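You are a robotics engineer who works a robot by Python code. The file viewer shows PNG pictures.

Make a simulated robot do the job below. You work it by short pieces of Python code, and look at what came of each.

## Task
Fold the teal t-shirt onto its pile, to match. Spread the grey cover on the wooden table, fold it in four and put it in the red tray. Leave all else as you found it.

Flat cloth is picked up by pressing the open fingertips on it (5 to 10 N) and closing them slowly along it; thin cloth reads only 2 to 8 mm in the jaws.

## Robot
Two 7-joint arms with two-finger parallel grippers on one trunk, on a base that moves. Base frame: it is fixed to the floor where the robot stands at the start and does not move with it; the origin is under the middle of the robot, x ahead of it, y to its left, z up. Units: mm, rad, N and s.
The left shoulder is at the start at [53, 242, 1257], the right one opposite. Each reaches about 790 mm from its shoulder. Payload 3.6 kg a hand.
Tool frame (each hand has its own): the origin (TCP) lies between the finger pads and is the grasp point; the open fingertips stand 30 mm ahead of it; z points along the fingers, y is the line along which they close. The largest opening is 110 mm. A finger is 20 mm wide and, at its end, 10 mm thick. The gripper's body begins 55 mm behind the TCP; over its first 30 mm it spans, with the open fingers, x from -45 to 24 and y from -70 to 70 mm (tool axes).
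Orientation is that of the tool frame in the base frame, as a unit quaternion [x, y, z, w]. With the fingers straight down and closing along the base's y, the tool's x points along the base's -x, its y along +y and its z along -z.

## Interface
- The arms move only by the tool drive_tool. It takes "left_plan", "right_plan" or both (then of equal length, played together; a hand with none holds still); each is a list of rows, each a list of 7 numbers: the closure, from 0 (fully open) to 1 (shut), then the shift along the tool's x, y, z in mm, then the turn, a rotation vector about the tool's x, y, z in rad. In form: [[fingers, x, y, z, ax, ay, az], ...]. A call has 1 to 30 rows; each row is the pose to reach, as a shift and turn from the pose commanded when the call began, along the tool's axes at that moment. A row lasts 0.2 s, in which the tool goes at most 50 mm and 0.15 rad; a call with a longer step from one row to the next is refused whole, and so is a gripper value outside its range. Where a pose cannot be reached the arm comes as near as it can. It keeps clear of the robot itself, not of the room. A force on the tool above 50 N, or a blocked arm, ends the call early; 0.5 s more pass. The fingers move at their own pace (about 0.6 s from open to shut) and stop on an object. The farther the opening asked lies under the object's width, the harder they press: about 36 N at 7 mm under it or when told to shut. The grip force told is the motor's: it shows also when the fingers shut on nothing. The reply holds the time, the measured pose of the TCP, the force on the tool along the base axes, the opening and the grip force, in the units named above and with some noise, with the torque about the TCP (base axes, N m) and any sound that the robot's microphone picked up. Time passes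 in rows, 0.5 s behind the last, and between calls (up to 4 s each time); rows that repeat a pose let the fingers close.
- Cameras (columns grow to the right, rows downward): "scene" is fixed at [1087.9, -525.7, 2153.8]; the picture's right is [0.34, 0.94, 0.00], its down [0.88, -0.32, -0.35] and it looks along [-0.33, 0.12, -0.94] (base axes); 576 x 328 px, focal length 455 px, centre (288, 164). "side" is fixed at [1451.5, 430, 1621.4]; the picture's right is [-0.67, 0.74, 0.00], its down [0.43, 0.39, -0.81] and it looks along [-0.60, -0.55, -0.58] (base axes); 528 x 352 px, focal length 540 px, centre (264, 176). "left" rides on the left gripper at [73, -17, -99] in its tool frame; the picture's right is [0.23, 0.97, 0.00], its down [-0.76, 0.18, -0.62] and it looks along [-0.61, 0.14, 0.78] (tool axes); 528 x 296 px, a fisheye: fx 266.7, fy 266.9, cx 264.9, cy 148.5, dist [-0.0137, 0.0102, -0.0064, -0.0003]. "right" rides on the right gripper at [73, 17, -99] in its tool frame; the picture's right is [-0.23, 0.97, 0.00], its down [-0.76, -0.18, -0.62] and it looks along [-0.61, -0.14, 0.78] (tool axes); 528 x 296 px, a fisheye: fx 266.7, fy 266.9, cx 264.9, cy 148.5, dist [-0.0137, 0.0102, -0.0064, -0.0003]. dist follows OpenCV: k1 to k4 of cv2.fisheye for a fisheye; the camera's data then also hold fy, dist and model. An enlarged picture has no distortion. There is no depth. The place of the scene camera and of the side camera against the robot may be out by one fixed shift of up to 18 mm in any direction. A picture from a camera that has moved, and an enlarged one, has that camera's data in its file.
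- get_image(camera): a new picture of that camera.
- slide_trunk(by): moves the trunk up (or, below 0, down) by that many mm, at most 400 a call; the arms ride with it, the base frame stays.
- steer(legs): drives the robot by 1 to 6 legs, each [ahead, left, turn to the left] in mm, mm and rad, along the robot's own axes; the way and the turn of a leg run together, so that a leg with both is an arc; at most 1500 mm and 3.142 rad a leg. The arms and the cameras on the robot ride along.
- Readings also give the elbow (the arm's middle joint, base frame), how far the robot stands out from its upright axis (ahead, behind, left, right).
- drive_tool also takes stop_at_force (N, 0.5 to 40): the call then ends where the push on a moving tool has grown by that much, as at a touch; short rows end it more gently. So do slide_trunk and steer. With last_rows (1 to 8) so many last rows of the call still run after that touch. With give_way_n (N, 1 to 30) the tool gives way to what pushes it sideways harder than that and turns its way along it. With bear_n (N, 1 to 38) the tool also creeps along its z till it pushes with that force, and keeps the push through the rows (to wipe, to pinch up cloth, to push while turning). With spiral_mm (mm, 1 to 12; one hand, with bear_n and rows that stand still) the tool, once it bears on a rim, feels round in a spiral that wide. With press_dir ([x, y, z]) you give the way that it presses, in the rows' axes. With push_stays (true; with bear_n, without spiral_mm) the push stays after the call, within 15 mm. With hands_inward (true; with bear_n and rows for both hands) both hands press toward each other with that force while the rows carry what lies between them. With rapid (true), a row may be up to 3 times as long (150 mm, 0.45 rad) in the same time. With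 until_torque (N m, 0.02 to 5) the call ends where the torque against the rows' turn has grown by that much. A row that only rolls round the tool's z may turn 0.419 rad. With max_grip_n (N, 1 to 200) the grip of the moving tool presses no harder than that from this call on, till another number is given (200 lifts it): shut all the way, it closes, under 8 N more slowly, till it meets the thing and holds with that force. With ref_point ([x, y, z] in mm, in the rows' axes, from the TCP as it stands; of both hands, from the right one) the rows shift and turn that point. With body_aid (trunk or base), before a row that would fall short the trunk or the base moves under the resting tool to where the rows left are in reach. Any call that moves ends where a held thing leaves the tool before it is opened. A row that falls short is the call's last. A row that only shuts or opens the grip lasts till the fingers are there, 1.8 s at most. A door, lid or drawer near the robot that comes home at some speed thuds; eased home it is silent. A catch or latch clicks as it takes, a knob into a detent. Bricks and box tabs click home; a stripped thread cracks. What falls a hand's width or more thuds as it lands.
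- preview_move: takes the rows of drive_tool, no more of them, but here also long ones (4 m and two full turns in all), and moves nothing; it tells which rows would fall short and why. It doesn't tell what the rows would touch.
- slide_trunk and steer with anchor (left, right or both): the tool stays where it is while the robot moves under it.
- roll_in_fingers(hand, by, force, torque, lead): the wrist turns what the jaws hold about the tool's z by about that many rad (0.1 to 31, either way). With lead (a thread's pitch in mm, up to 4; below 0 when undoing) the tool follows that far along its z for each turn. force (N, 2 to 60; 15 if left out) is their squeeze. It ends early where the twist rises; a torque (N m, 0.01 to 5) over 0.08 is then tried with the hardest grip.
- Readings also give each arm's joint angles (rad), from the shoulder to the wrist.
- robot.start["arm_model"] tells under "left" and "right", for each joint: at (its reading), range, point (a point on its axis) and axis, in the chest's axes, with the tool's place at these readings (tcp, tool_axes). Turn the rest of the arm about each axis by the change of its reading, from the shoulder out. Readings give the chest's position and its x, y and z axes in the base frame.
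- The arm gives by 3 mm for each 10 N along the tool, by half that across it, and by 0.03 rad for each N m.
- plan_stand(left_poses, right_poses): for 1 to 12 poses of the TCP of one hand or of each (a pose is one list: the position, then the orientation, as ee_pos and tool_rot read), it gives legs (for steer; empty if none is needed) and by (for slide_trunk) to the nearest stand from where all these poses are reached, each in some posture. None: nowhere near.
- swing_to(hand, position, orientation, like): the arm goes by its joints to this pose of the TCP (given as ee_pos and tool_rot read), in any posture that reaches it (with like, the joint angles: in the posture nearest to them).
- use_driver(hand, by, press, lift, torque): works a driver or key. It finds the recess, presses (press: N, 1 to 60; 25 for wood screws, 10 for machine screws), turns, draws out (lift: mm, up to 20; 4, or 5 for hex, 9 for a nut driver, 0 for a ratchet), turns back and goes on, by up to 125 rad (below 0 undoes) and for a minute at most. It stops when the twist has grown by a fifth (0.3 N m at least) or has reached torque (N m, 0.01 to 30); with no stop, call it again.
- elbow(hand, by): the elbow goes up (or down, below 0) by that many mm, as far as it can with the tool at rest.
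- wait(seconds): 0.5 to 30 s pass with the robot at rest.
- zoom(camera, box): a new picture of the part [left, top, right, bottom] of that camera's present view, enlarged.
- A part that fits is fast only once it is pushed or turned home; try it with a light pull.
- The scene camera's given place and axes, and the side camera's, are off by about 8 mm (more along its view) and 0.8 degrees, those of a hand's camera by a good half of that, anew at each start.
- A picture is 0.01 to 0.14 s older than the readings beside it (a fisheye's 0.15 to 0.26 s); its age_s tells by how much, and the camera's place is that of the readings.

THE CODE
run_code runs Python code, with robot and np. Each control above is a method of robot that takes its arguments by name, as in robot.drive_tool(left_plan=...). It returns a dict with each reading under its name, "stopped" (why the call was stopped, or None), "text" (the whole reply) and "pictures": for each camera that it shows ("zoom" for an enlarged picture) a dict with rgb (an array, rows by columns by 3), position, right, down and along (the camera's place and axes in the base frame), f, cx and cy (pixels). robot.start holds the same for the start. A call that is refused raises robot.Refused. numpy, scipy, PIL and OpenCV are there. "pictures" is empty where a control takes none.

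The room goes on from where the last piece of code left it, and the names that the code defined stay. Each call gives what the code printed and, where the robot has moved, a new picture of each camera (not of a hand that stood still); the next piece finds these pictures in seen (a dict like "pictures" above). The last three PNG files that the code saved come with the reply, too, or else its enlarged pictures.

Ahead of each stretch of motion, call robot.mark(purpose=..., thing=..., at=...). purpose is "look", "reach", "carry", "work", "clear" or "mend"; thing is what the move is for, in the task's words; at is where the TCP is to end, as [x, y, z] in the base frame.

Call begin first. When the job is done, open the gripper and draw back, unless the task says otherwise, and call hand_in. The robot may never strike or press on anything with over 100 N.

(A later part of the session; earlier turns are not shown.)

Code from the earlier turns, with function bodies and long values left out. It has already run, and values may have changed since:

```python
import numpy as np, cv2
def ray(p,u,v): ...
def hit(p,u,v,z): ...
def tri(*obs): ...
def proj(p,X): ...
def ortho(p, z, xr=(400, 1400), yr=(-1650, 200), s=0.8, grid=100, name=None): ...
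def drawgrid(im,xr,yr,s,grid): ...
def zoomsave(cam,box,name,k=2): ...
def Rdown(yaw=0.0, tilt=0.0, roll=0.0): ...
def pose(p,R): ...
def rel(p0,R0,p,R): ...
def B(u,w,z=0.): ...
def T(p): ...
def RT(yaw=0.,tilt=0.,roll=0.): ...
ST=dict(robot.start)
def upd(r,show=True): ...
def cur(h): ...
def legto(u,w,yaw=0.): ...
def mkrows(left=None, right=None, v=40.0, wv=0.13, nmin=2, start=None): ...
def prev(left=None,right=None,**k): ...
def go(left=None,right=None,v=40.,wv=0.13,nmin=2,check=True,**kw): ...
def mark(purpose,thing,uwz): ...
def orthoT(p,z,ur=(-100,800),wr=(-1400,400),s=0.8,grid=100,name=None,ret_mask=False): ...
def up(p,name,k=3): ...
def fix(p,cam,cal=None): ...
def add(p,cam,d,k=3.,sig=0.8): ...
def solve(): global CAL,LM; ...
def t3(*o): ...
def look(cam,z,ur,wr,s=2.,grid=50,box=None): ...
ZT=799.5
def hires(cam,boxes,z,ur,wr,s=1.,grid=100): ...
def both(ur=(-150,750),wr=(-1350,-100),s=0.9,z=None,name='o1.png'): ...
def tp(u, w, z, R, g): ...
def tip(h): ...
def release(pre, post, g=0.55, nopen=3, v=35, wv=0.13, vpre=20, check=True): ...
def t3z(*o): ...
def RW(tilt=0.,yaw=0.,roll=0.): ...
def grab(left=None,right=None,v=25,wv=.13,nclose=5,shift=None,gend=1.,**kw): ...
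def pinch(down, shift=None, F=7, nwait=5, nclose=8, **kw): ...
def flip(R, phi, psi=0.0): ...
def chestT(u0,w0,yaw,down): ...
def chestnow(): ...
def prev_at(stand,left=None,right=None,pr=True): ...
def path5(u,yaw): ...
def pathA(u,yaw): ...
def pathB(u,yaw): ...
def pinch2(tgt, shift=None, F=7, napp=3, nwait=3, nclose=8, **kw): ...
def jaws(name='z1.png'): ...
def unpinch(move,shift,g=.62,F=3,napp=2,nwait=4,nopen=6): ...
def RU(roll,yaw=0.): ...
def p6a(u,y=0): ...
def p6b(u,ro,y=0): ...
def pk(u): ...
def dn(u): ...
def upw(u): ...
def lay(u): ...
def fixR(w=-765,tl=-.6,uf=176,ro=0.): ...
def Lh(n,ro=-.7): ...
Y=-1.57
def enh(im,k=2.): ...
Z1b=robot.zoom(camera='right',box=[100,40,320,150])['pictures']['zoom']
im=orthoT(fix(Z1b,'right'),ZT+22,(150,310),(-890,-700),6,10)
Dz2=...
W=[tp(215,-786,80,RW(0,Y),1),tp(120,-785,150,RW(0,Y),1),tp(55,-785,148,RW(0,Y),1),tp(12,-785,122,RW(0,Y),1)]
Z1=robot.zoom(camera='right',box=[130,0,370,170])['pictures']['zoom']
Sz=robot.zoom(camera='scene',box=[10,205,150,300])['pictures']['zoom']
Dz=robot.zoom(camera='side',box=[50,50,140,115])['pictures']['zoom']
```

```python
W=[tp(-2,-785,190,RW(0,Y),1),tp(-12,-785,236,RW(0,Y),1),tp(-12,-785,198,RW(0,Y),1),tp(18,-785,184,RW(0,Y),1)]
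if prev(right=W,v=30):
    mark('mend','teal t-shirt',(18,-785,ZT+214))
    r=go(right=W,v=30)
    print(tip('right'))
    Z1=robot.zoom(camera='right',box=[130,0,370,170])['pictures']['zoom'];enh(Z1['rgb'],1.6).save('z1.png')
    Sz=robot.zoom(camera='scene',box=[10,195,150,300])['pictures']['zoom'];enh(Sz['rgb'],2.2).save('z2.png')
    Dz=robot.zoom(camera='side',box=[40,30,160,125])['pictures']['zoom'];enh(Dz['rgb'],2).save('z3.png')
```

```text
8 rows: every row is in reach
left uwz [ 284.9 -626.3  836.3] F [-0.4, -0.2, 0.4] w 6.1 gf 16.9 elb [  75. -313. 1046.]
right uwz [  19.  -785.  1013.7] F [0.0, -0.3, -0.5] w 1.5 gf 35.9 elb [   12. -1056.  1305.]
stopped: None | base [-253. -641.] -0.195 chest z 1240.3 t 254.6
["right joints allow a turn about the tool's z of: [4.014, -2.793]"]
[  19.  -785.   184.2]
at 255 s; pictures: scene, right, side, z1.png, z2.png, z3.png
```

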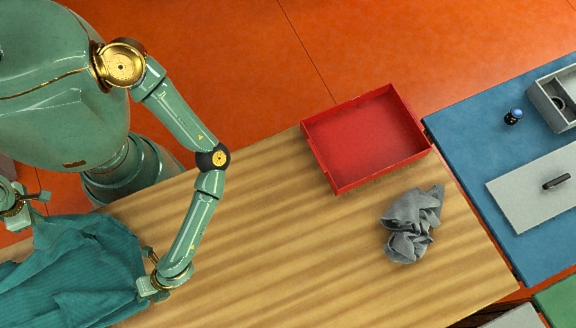

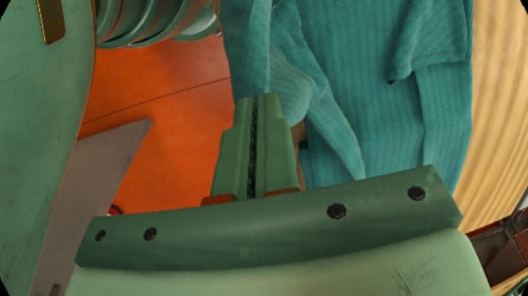

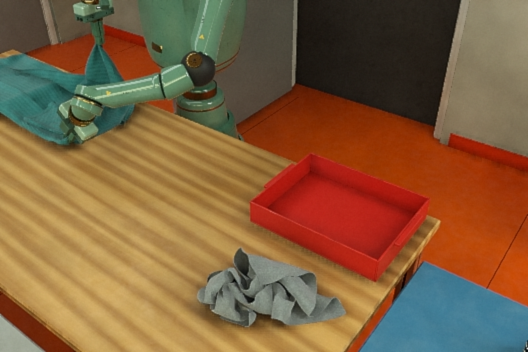

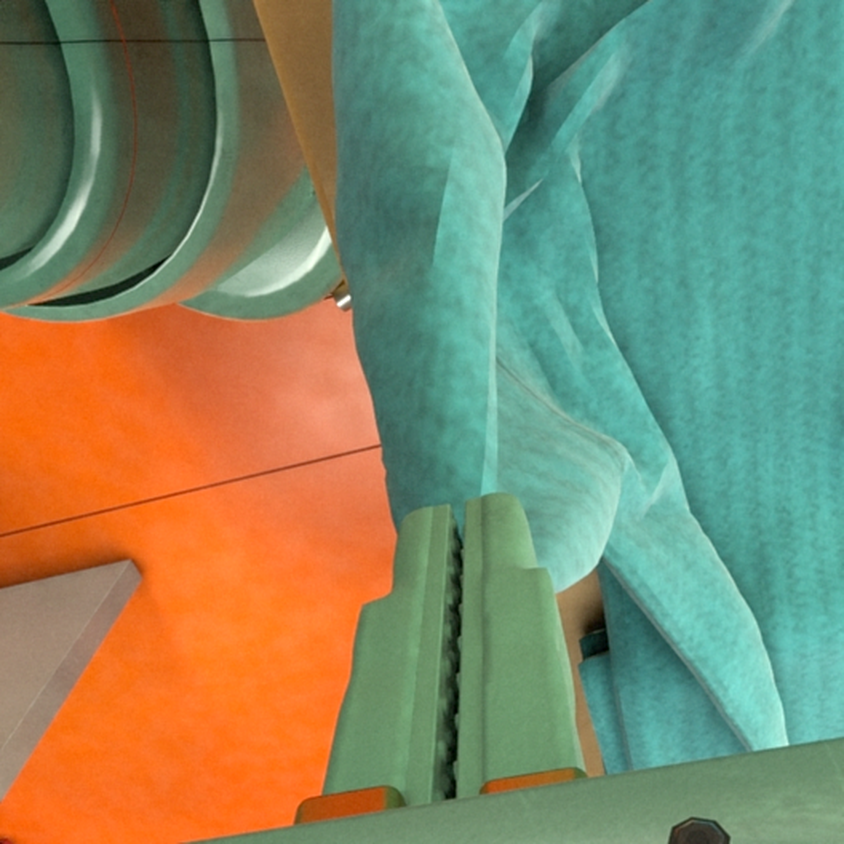

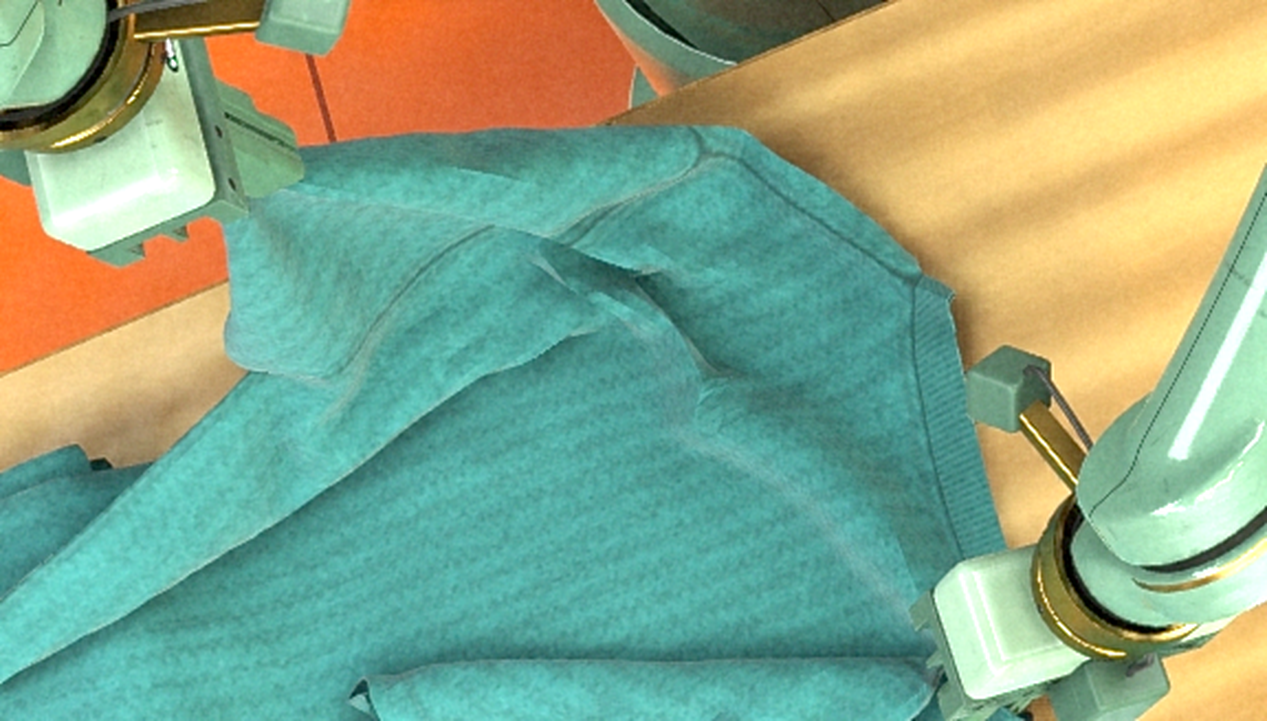

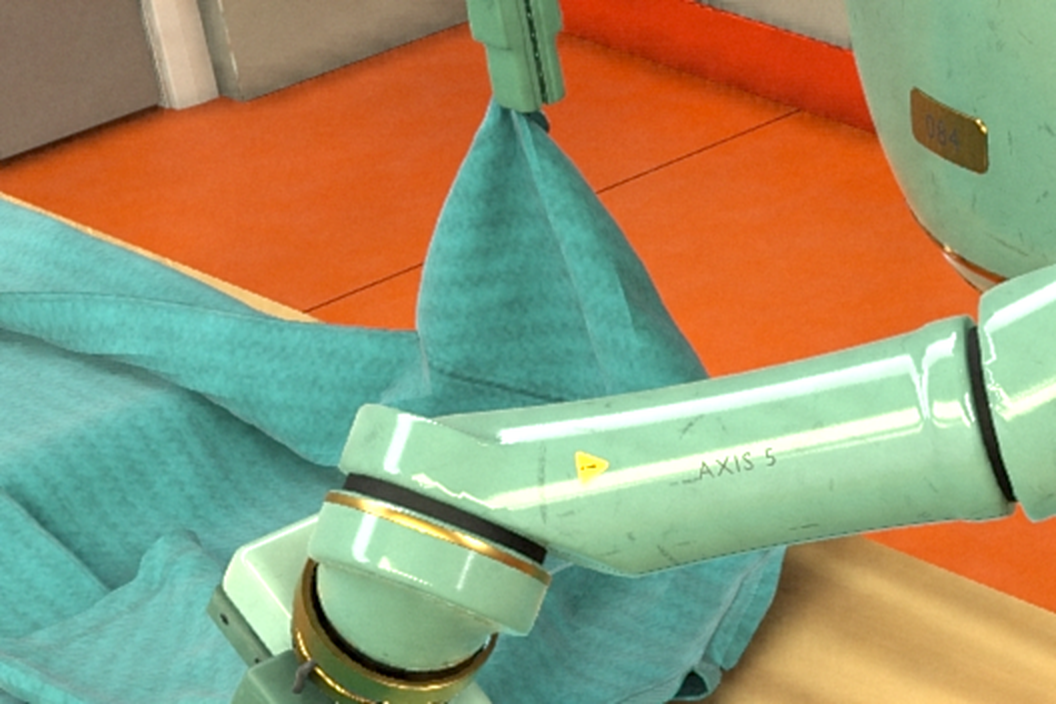

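```python
for tl in(-.3,-.2,-.1,0):
    W=[tp(62,-785,192,RW(0,Y),1),tp(130,-785,142,RW(tl*.6,Y),1),tp(198,-785,76,RW(tl,Y),1),tp(236,-785,32,RW(tl,Y),1)]
    if prev(right=W+[tp(262,-785,26,RW(tl*.6,Y),1)],v=28): break
mark('mend','teal t-shirt',(240,-785,ZT+62))
r=go(right=W,v=28)
print(tl,tip('right'))
i1,pz=look('scene',ZT+8,(-30,350),(-1000,-570),2,50,box=[0,190,180,328])
i2,p2=look('right',ZT+8,(-30,350),(-1000,-570),2,50)
enh(np.hstack([i1,i2]),1).save('o1.png')
Z1=robot.zoom(camera='right',box=[130,0,370,170])['pictures']['zoom'];enh(Z1['rgb'],1.6).save('z1.png')
```

```text
13 rows: every row is in reach
left uwz [ 284.8 -626.3  836.3] F [-0.6, -0.1, 0.2] w 6.1 gf 17.1 elb [  75. -313. 1046.]
right uwz [ 244.6 -785.7  860.4] F [-0.6, 0.2, 0.3] w 1.5 gf 35.9 elb [  60. -894. 1163.]
stopped: None | base [-253. -641.] -0.195 chest z 1240.3 t 258.1
["right joints allow a turn about the tool's z of: [4.538, -1.396]"]
-0.3 [ 235.8 -785.8   32.2]
at 258 s; pictures: scene, right, side, o1.png, z1.png
```

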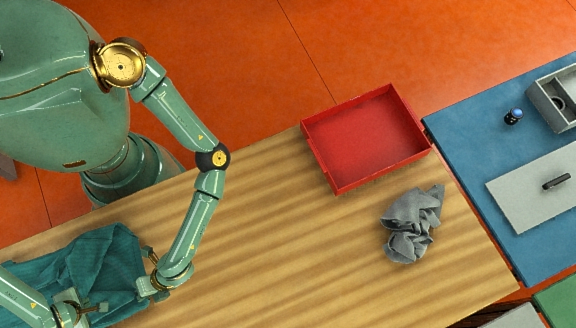

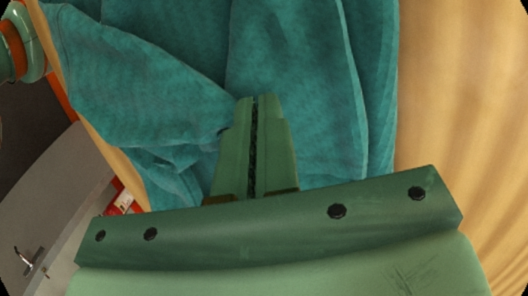

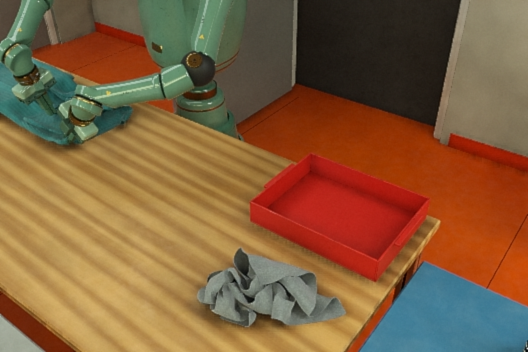

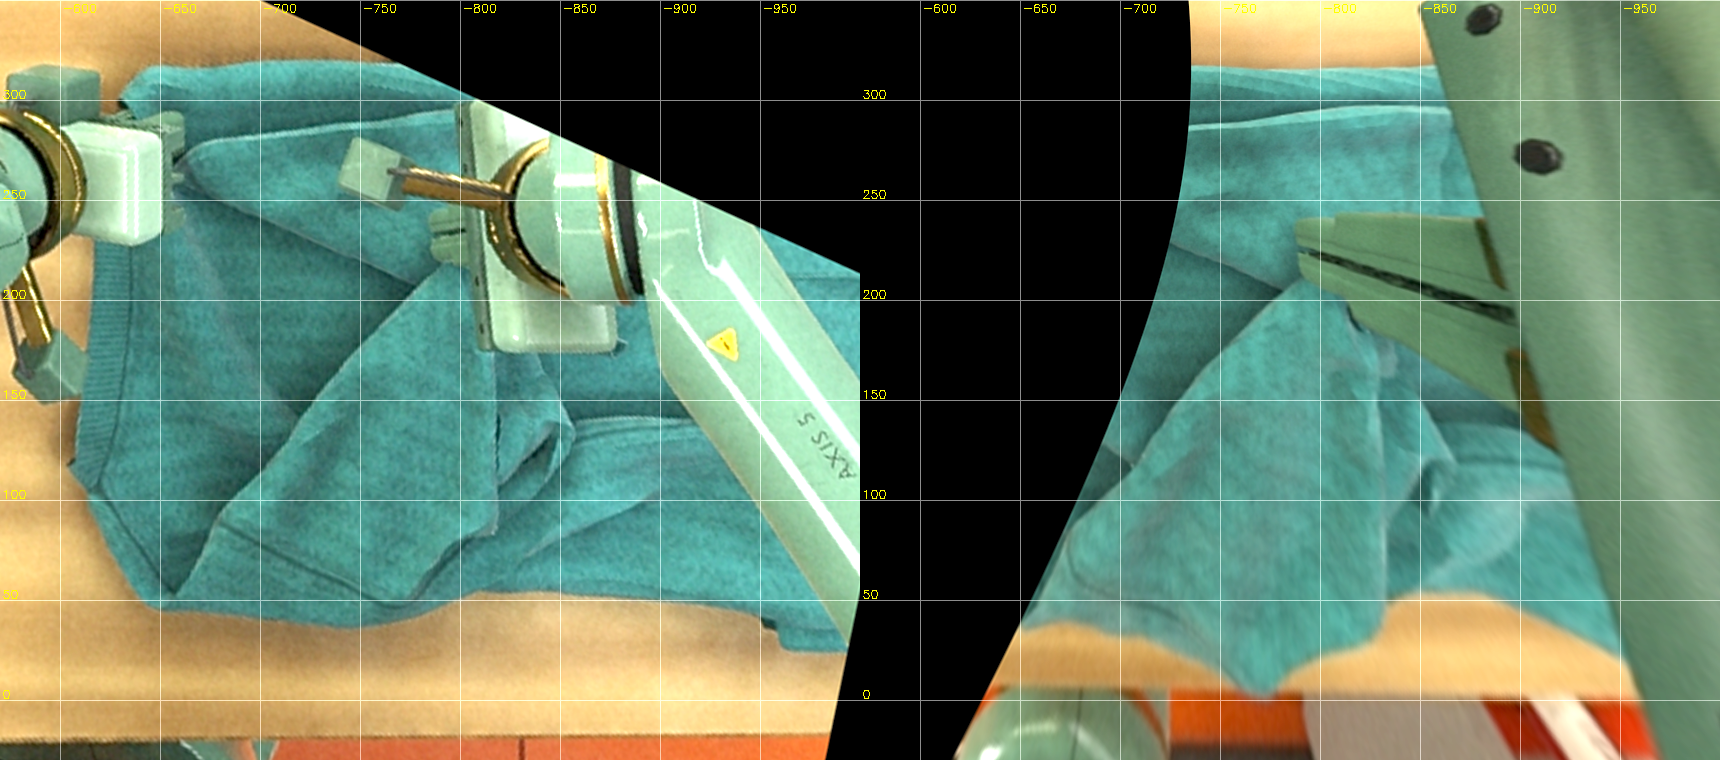

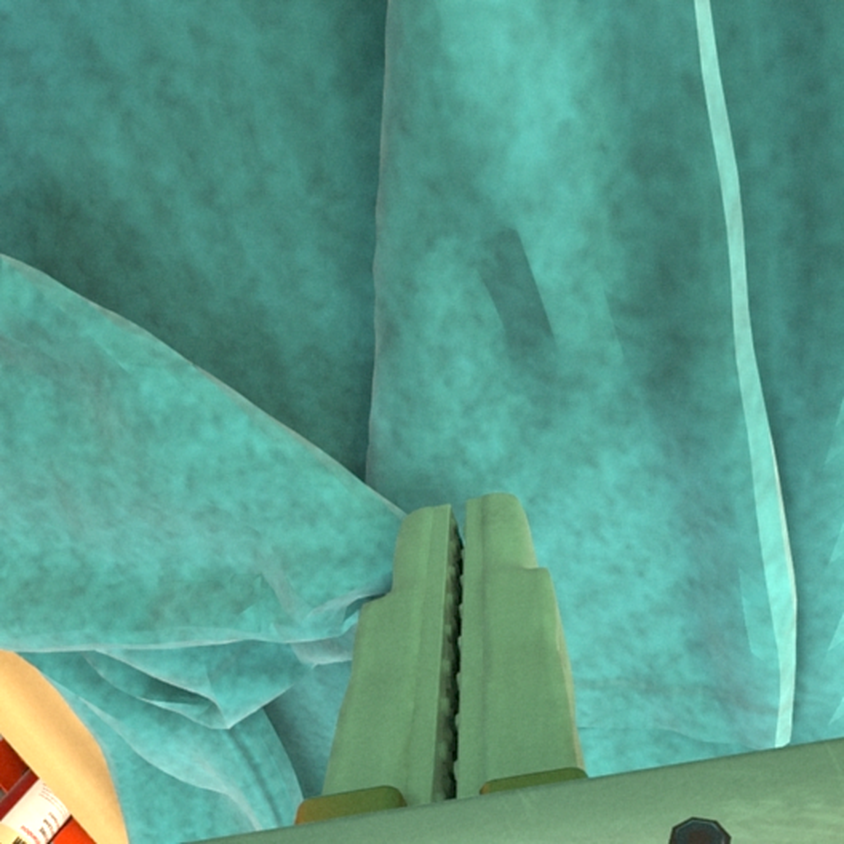

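```python
W=[tp(272,-783,24,RW(-.1,Y),1)]
if prev(right=W,v=14):
    mark('mend','teal t-shirt',(275,-783,ZT+54))
    r=go(right=W,v=14)
    print(tip('right'))
    i1,pz=look('scene',ZT+8,(-30,350),(-1000,-570),2,50,box=[0,190,180,328])
    i2,p2=look('right',ZT+8,(-30,350),(-1000,-570),2,50)
    enh(np.hstack([i1,i2]),1).save('o1.png')
    Dz=robot.zoom(camera='side',box=[40,60,140,130])['pictures']['zoom'];enh(Dz['rgb'],2).save('z3.png')
```

```text
4 rows: every row is in reach
left uwz [ 284.8 -626.3  836.3] F [-0.4, -0.1, 0.2] w 6.1 gf 17.2 elb [  75. -313. 1046.]
right uwz [ 274.2 -782.8  853.3] F [-0.4, 0.0, 0.0] w 1.5 gf 35.5 elb [  60. -905. 1166.]
stopped: None | base [-253. -641.] -0.195 chest z 1240.3 t 259.7
["right joints allow a turn about the tool's z of: [4.363, -1.571]"]
[ 271.2 -782.8   24. ]
at 261 s; pictures: scene, right, side, o1.png, z3.png
```

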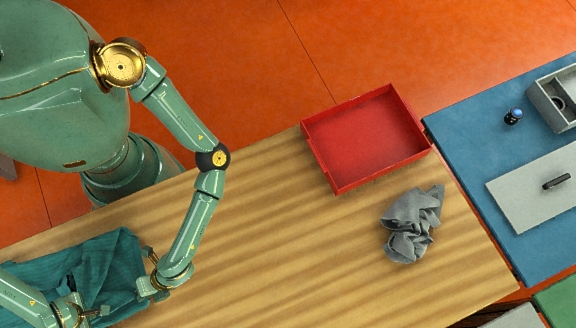

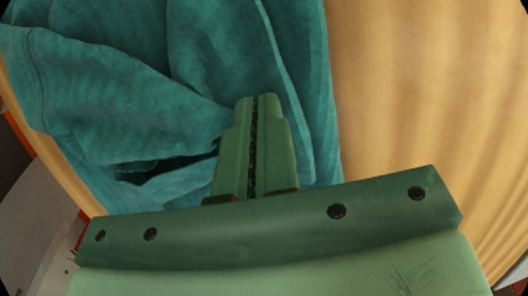

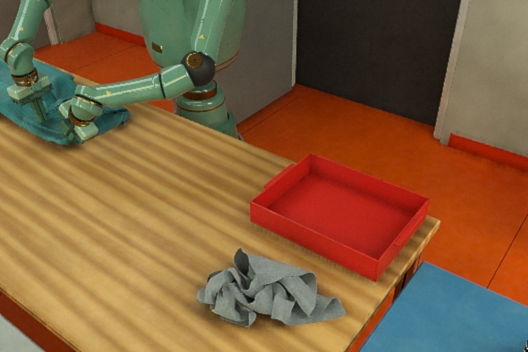

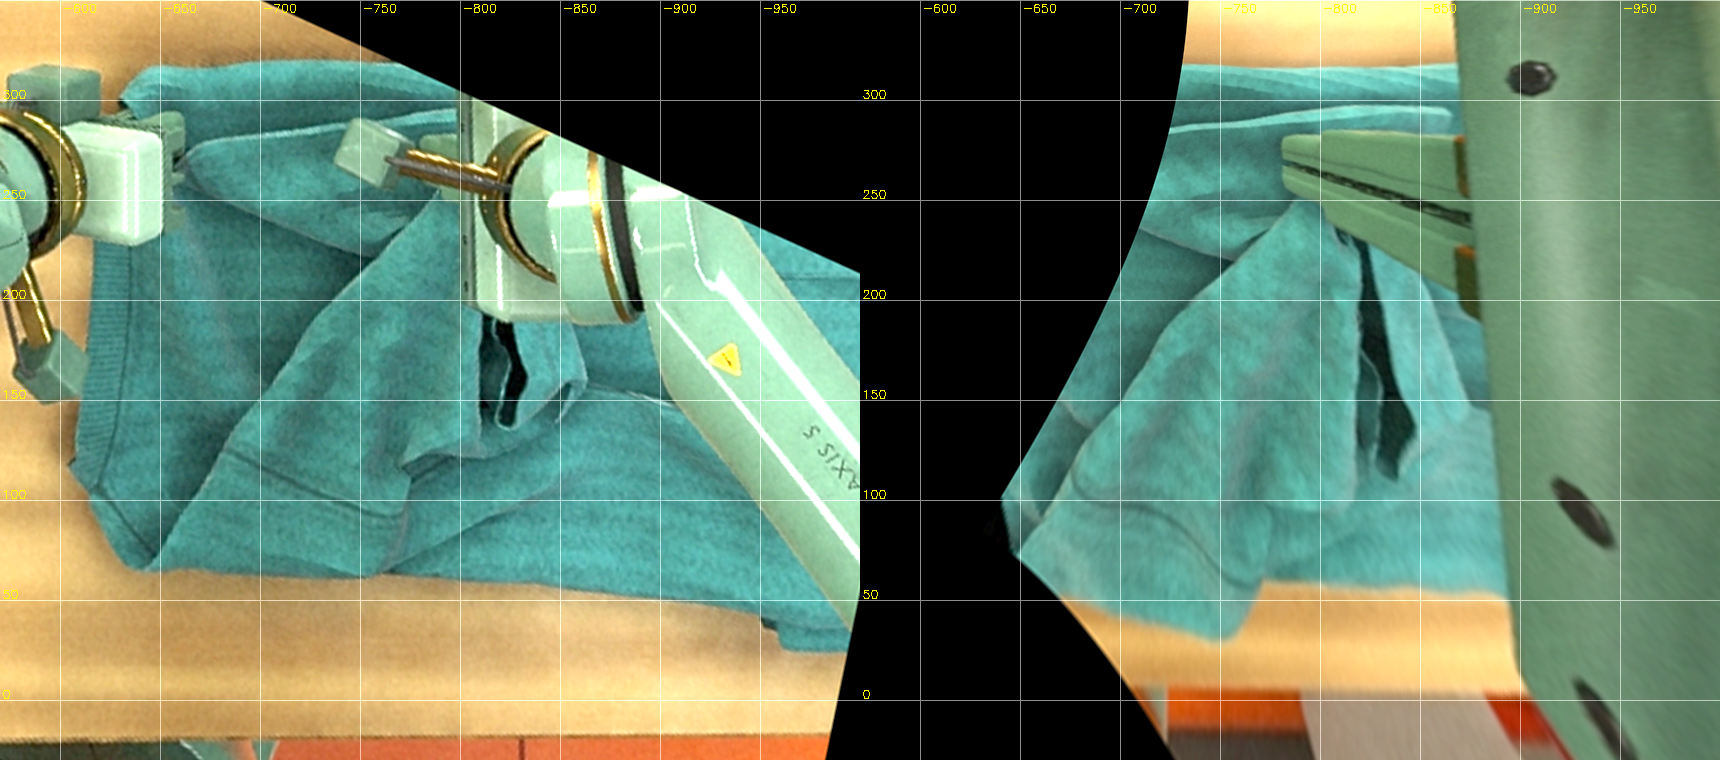

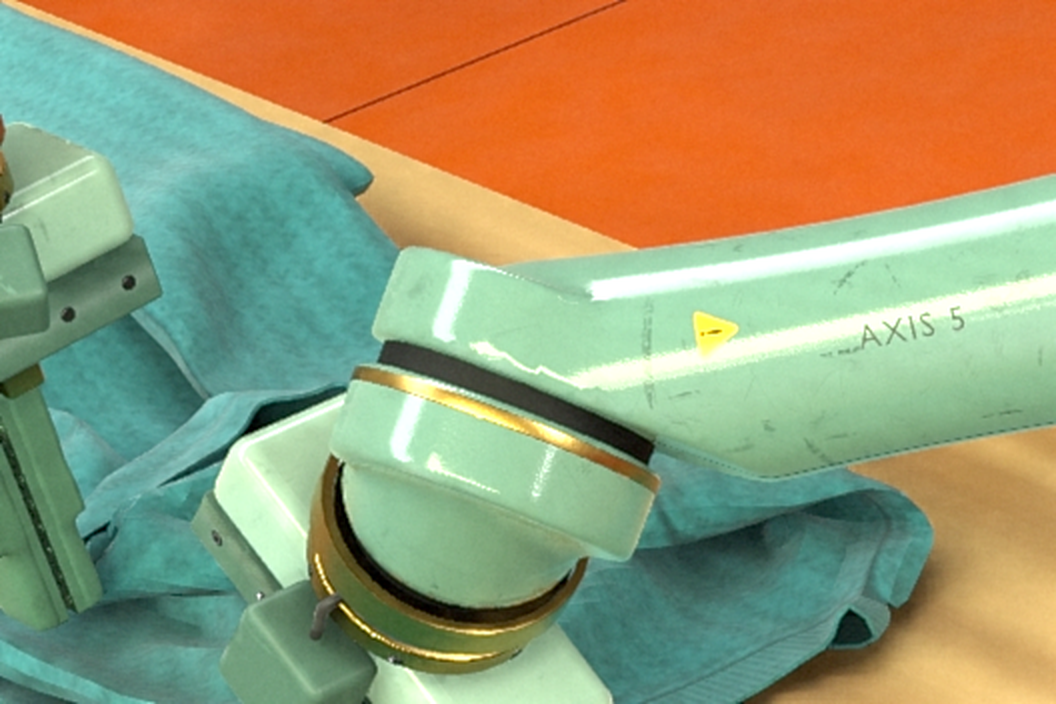

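```python
pre={'right':[tp(266,-783,21,RW(-.1,Y),1)]}
post={'right':[tp(270,-783,60,RW(0,Y+.05),.7),tp(180,-745,95,RW(0,-.8),.58),tp(100,-665,75,RW(0,-.1),.545),tp(88,-649,40,RW(0,0),.545)]}
mark('reach','teal t-shirt',(88,-649,ZT+70))
r=release(pre,post,g=.75,nopen=2,v=38)
print(tip('right'))
i1,pz=look('scene',ZT+8,(-30,350),(-1000,-570),2,50,box=[0,190,180,328])
i2,p2=look('right',ZT+8,(-30,350),(-1000,-570),2,50)
enh(np.hstack([i1,i2]),1).save('o1.png')
Z1=robot.zoom(camera='right',box=[130,0,370,170])['pictures']['zoom'];enh(Z1['rgb'],1.6).save('z1.png')
Dz=robot.zoom(camera='side',box=[20,50,140,130])['pictures']['zoom'];enh(Dz['rgb'],2).save('z3.png')
```

```text
left uwz [ 284.7 -626.4  836.5] F [-0.5, -0.3, 0.3] w 6.1 gf 16.8 elb [  75. -313. 1046.]
right uwz [  88.3 -649.8  870.5] F [-0.1, -0.1, 0.2] w 48.3 gf 0.0 elb [  69. -889. 1224.]
stopped: None | base [-253. -641.] -0.195 chest z 1240.3 t 265.3
["right joints allow a turn about the tool's z of: [5.411, -1.222]"]
[  88.2 -649.8   41. ]
at 265 s; pictures: scene, right, side, o1.png, z1.png, z3.png
```

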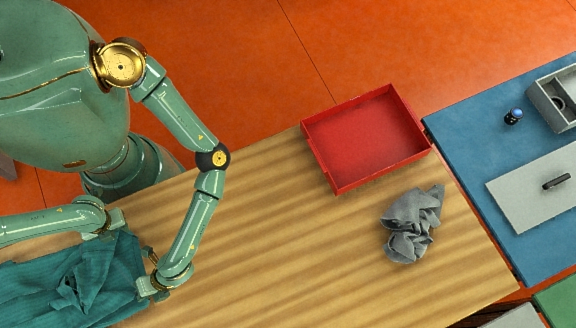

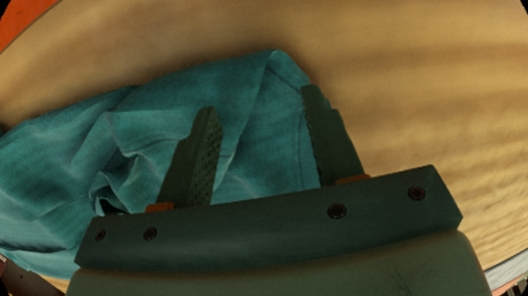

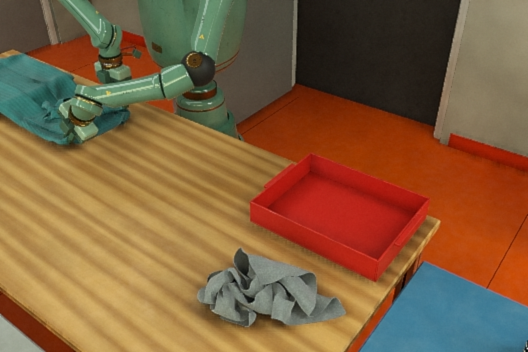

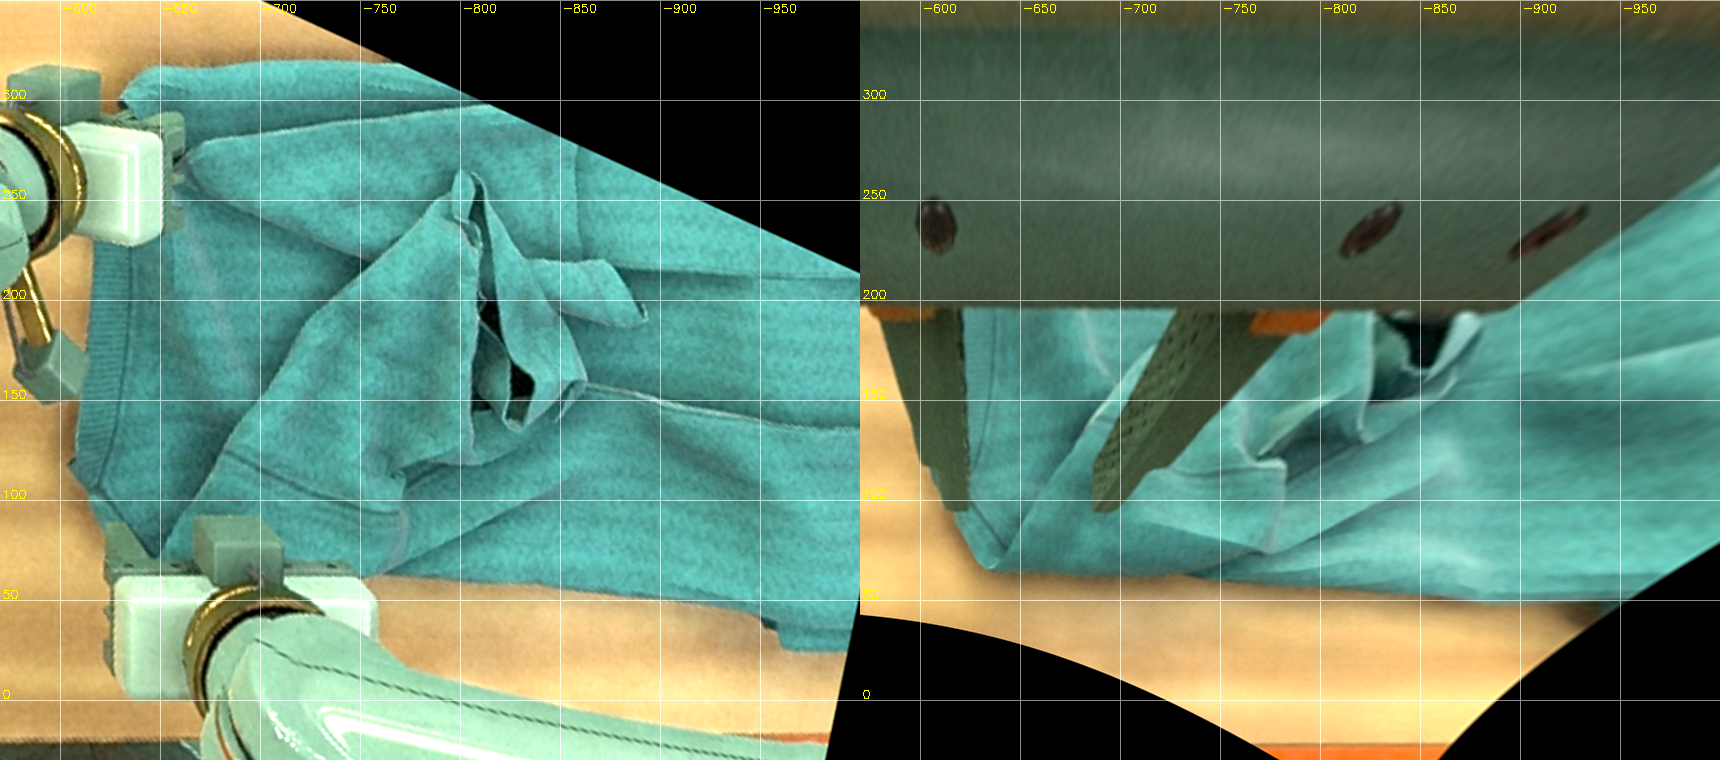

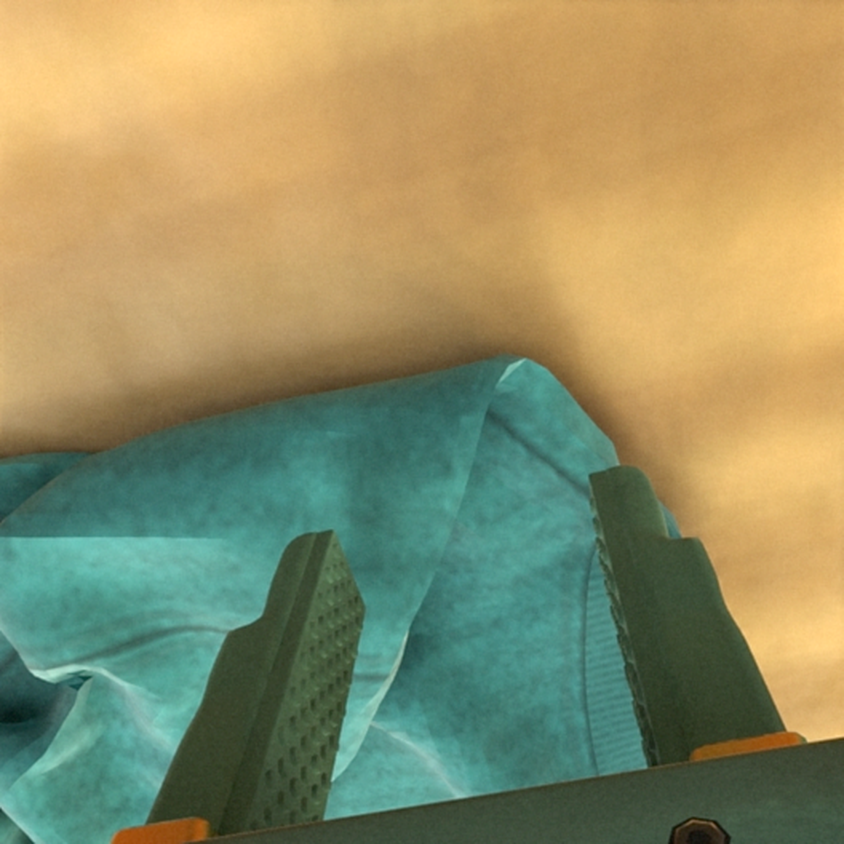

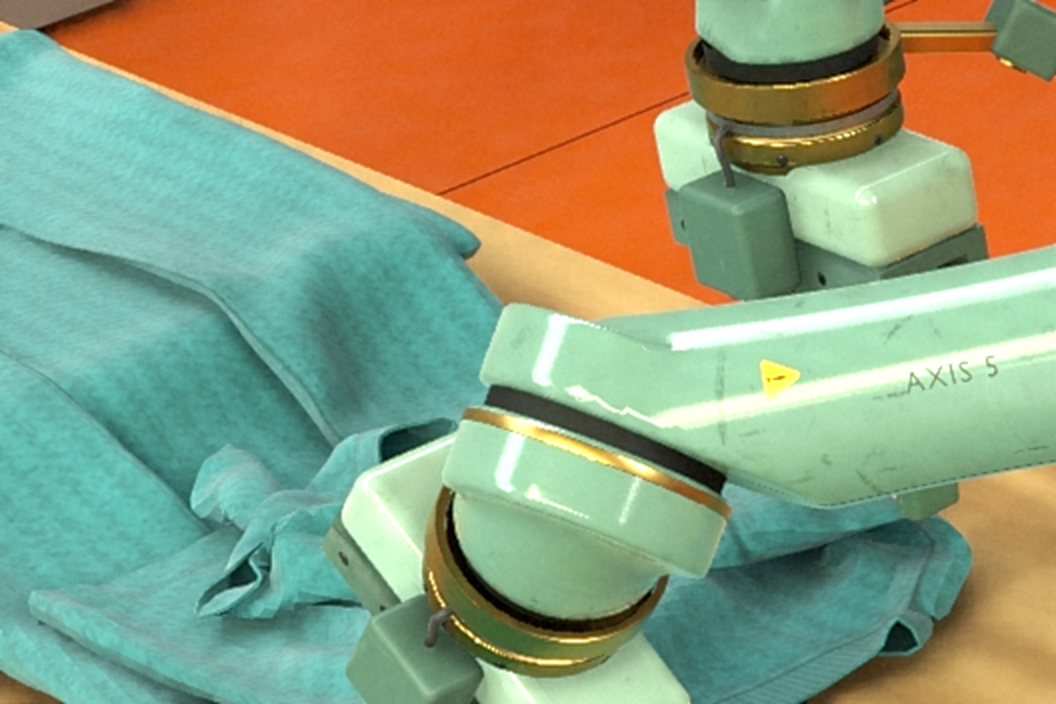

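```python
mark('reach','teal t-shirt',(88,-658,ZT+32))
r=pinch2({'right':(88,-647,6)},{'right':(0,-10,0)},F=7,napp=3,nwait=3,nclose=8)
print(tip('right'))
i1,pz=look('scene',ZT+8,(-30,350),(-1000,-570),2,50,box=[0,190,180,328])
enh(i1,1).save('o1.png')
Z1=robot.zoom(camera='right',box=[150,10,370,170])['pictures']['zoom'];enh(Z1['rgb'],1.6).save('z1.png')
Dz=robot.zoom(camera='side',box=[70,90,140,137])['pictures']['zoom'];enh(Dz['rgb'],2).save('z3.png')
```

```text
left uwz [ 284.4 -626.1  836.6] F [-0.4, -0.2, 0.3] w 6.1 gf 17.2 elb [  75. -313. 1046.]
right uwz [  88.4 -655.3  831.8] F [-1.0, 1.9, 7.7] w 6.7 gf 10.8 elb [  67. -886. 1197.]
stopped: None | base [-253. -641.] -0.195 chest z 1240.2 t 268.5
["right joints allow a turn about the tool's z of: [5.411, -1.222]"]
[  88.4 -655.1    2.3]
at 270 s; pictures: scene, right, side, o1.png, z1.png, z3.png
```

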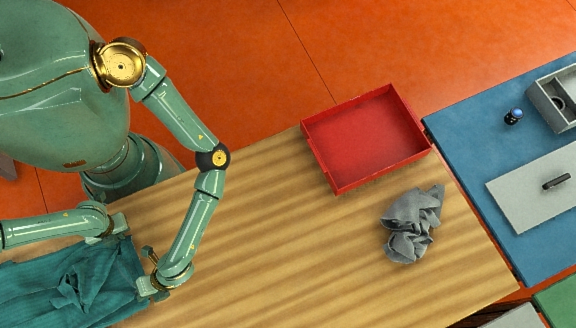

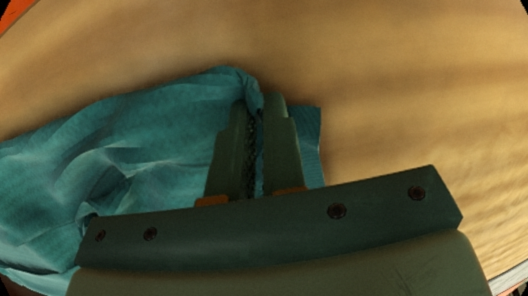

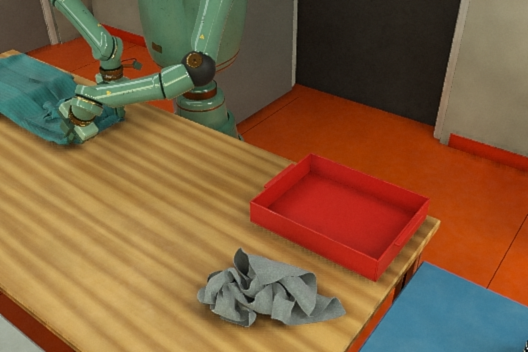

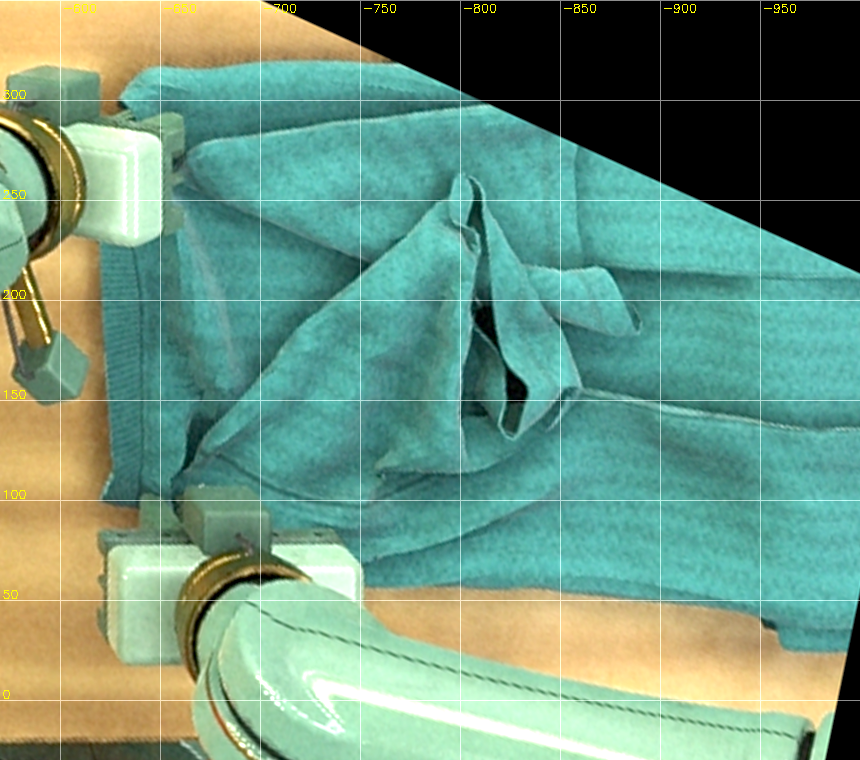

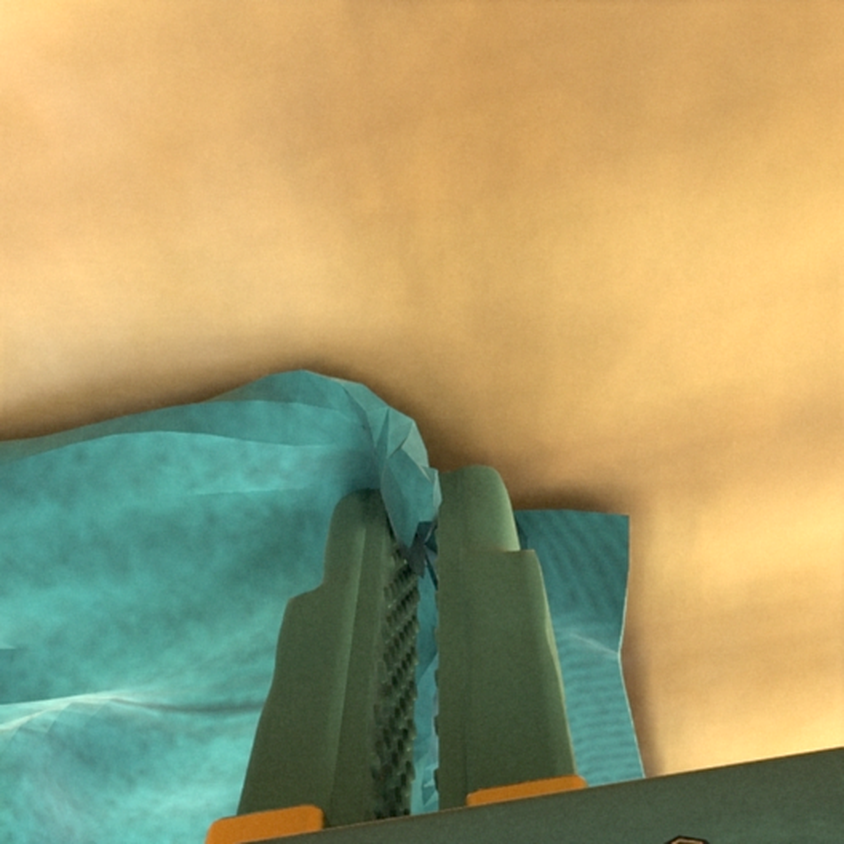

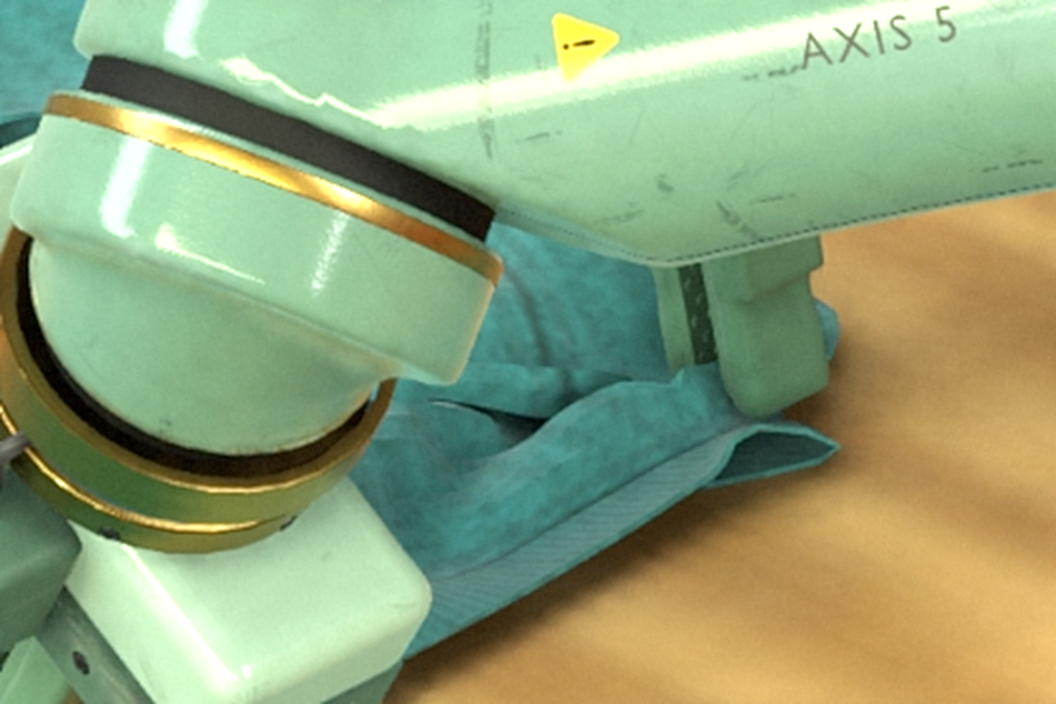

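```python
def seg2(w0,z0=150,dL=0):
    L=[tp(278,w0,z0,RU(.15),1),tp(277,-1125,140,RU(.45),1),tp(276,-1215,66,RU(.78),1),tp(276,-1275,110,RU(.6),.5)]
    R=[tp(82,w0+dL,z0,RU(.15),1),tp(81,-1115,138,RU(.45),1),tp(80,-1198,66,RU(.78),1),tp(80,-1258,110,RU(.6),.5)]
    return L,R
def seg1(w1,z1=130):
    L=[tp(283,-680,70,RU(-.5),1),tp(280,w1,z1,RU(.1),1)]
    R=[tp(87,-688,62,RU(-.15),1),tp(84,w1,z1,RU(.1),1)]
    return L,R
for w1 in(-740,-800,-860): print(w1,end=' ');prev(*seg1(w1))
for bw in(-1000,-1060,-1120,-1170):
    for yaw in(-.195,-.5):
        prev_at((-253,bw,yaw,19),*seg2(max(bw-100,-1100)))
```

```text
-740 8 rows: every row is in reach
-800 8 rows: every row is in reach
-860 8 rows: left hand would fall short: row 7, 8 (row 7: joint 2 at its end (1 is at the shoulder); short by 15.0 mm and 0.035 rad; the last pose is in reach with the trunk moved by -200.0 mm; with body_aid the robot looks for a place from which the rows are in reach)
(-253, -1000, -0.195, 19) left hand would fall short: row 2, 3, 4 (row 2: joint 2 at its end ; short by 13.0 mm and 0.105 rad; no clear posture reaches the last pose from here; it does with the base 141.0 mm ahead and -141.0 to the left and the trunk moved by -300.0; with body_aid the robot looks for a place from which the rows are 
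(-253, -1000, -0.5, 19) left hand would fall short: row 3, 4 (row 3: the arm is stretched; short by 79.0 mm and 0.192 rad; no clear posture reaches the last pose from here; it does with the base 100.0 mm ahead and 0.0 to the left and the trunk moved by -150.0; )
right hand would 
(-253, -1060, -0.195, 19) left hand would fall short: row 3, 4 (row 3: joint 2 at its end ; short by 106.0 mm and 0.279 rad; no clear posture reaches the last pose from here; it does with the base 71.0 mm ahead and -71.0 to the left and the trunk moved by -300.0; with body_aid the robot looks for a place from which the rows are in r
(-253, -1060, -0.5, 19) left hand would fall short: row 3, 4 (row 3: the arm is stretched; short by 39.0 mm and 0.105 rad; the last pose is in reach with the trunk moved by -150.0 mm; )
(-253, -1120, -0.195, 19) left hand would fall short: row 3, 4 (row 3: joint 2 at its end ; short by 64.0 mm and 0.157 rad; no clear posture reaches the last pose from here; it does with the base 0.0 mm ahead and -100.0 to the left and the trunk moved by -150.0; with body_aid the robot looks for a place from which the rows are in re
(-253, -1120, -0.5, 19) every row is in reach
(-253, -1170, -0.195, 19) left hand would fall short: row 3, 4 (row 3: joint 2 at its end ; short by 32.0 mm and 0.087 rad; the last pose is in reach with the trunk moved by -250.0 mm; )
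(-253, -1170, -0.5, 19) every row is in reach
at 270 s; pictures: scene, side
```

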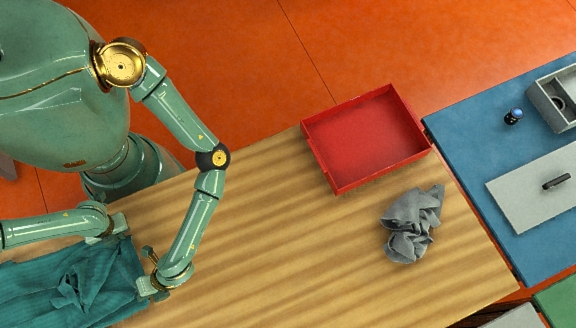

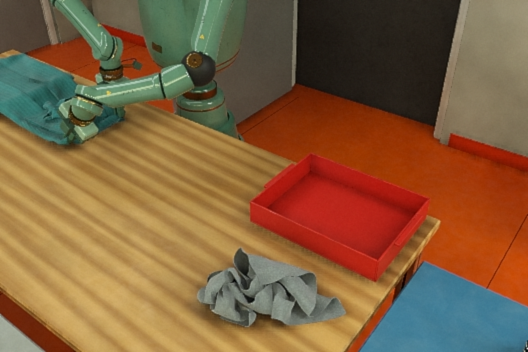

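```python
L=[tp(283,-662,75,RU(-.4),1),tp(278,-695,138,RU(.1),1)];R=[tp(87,-670,68,RU(-.05),1),tp(82,-697,134,RU(.1),1)]
ok=prev(L,R,v=30) and prev_at((-253,-705,-.5,19),L[1:],R[1:])
if ok:
    mark('work','teal t-shirt',(278,-900,ZT+168))
    r=go(L,R,v=30)
    upd(robot.steer(legs=[legto(-253,-705,-.5)],anchor='both'))
    print(tip('left'),tip('right'))
    Sz=robot.zoom(camera='scene',box=[0,195,170,328])['pictures']['zoom'];enh(Sz['rgb'],2.2).save('z2.png')
    Dz=robot.zoom(camera='side',box=[0,30,160,150])['pictures']['zoom'];enh(Dz['rgb'],2).save('z3.png')
```

```text
8 rows: every row is in reach
(-253, -705, -0.5, 19) every row is in reach
left uwz [ 277.9 -699.4  967.2] F [-0.1, -0.2, -0.3] w 5.0 gf 36.4 elb [ 154. -459. 1176.]
right uwz [  82.7 -701.   962.1] F [0.1, -0.5, 0.0] w 4.4 gf 36.1 elb [  54. -972. 1290.]
stopped: None | base [-253. -641.] -0.195 chest z 1240.1 t 272.0
["left joints allow a turn about the tool's z of: [5.061, -1.222]", "right joints allow a turn about the tool's z of: [5.585, -1.047]"]
left uwz [ 278.4 -696.7  966.6] F [-0.2, -0.4, 0.0] w 5.0 gf 36.0 elb [ 210. -437. 1190.]
right uwz [  82.1 -699.5  961.1] F [-0.1, -0.4, -0.2] w 4.4 gf 35.6 elb [  -7. -968. 1266.]
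stopped: None | base [-254. -709.] -0.495 chest z 1240.2 t 275.3
[ 278.4 -693.6  137.3] [  81.9 -696.5  131.7]
at 275 s; pictures: scene, right, left, side, z2.png, z3.png
```

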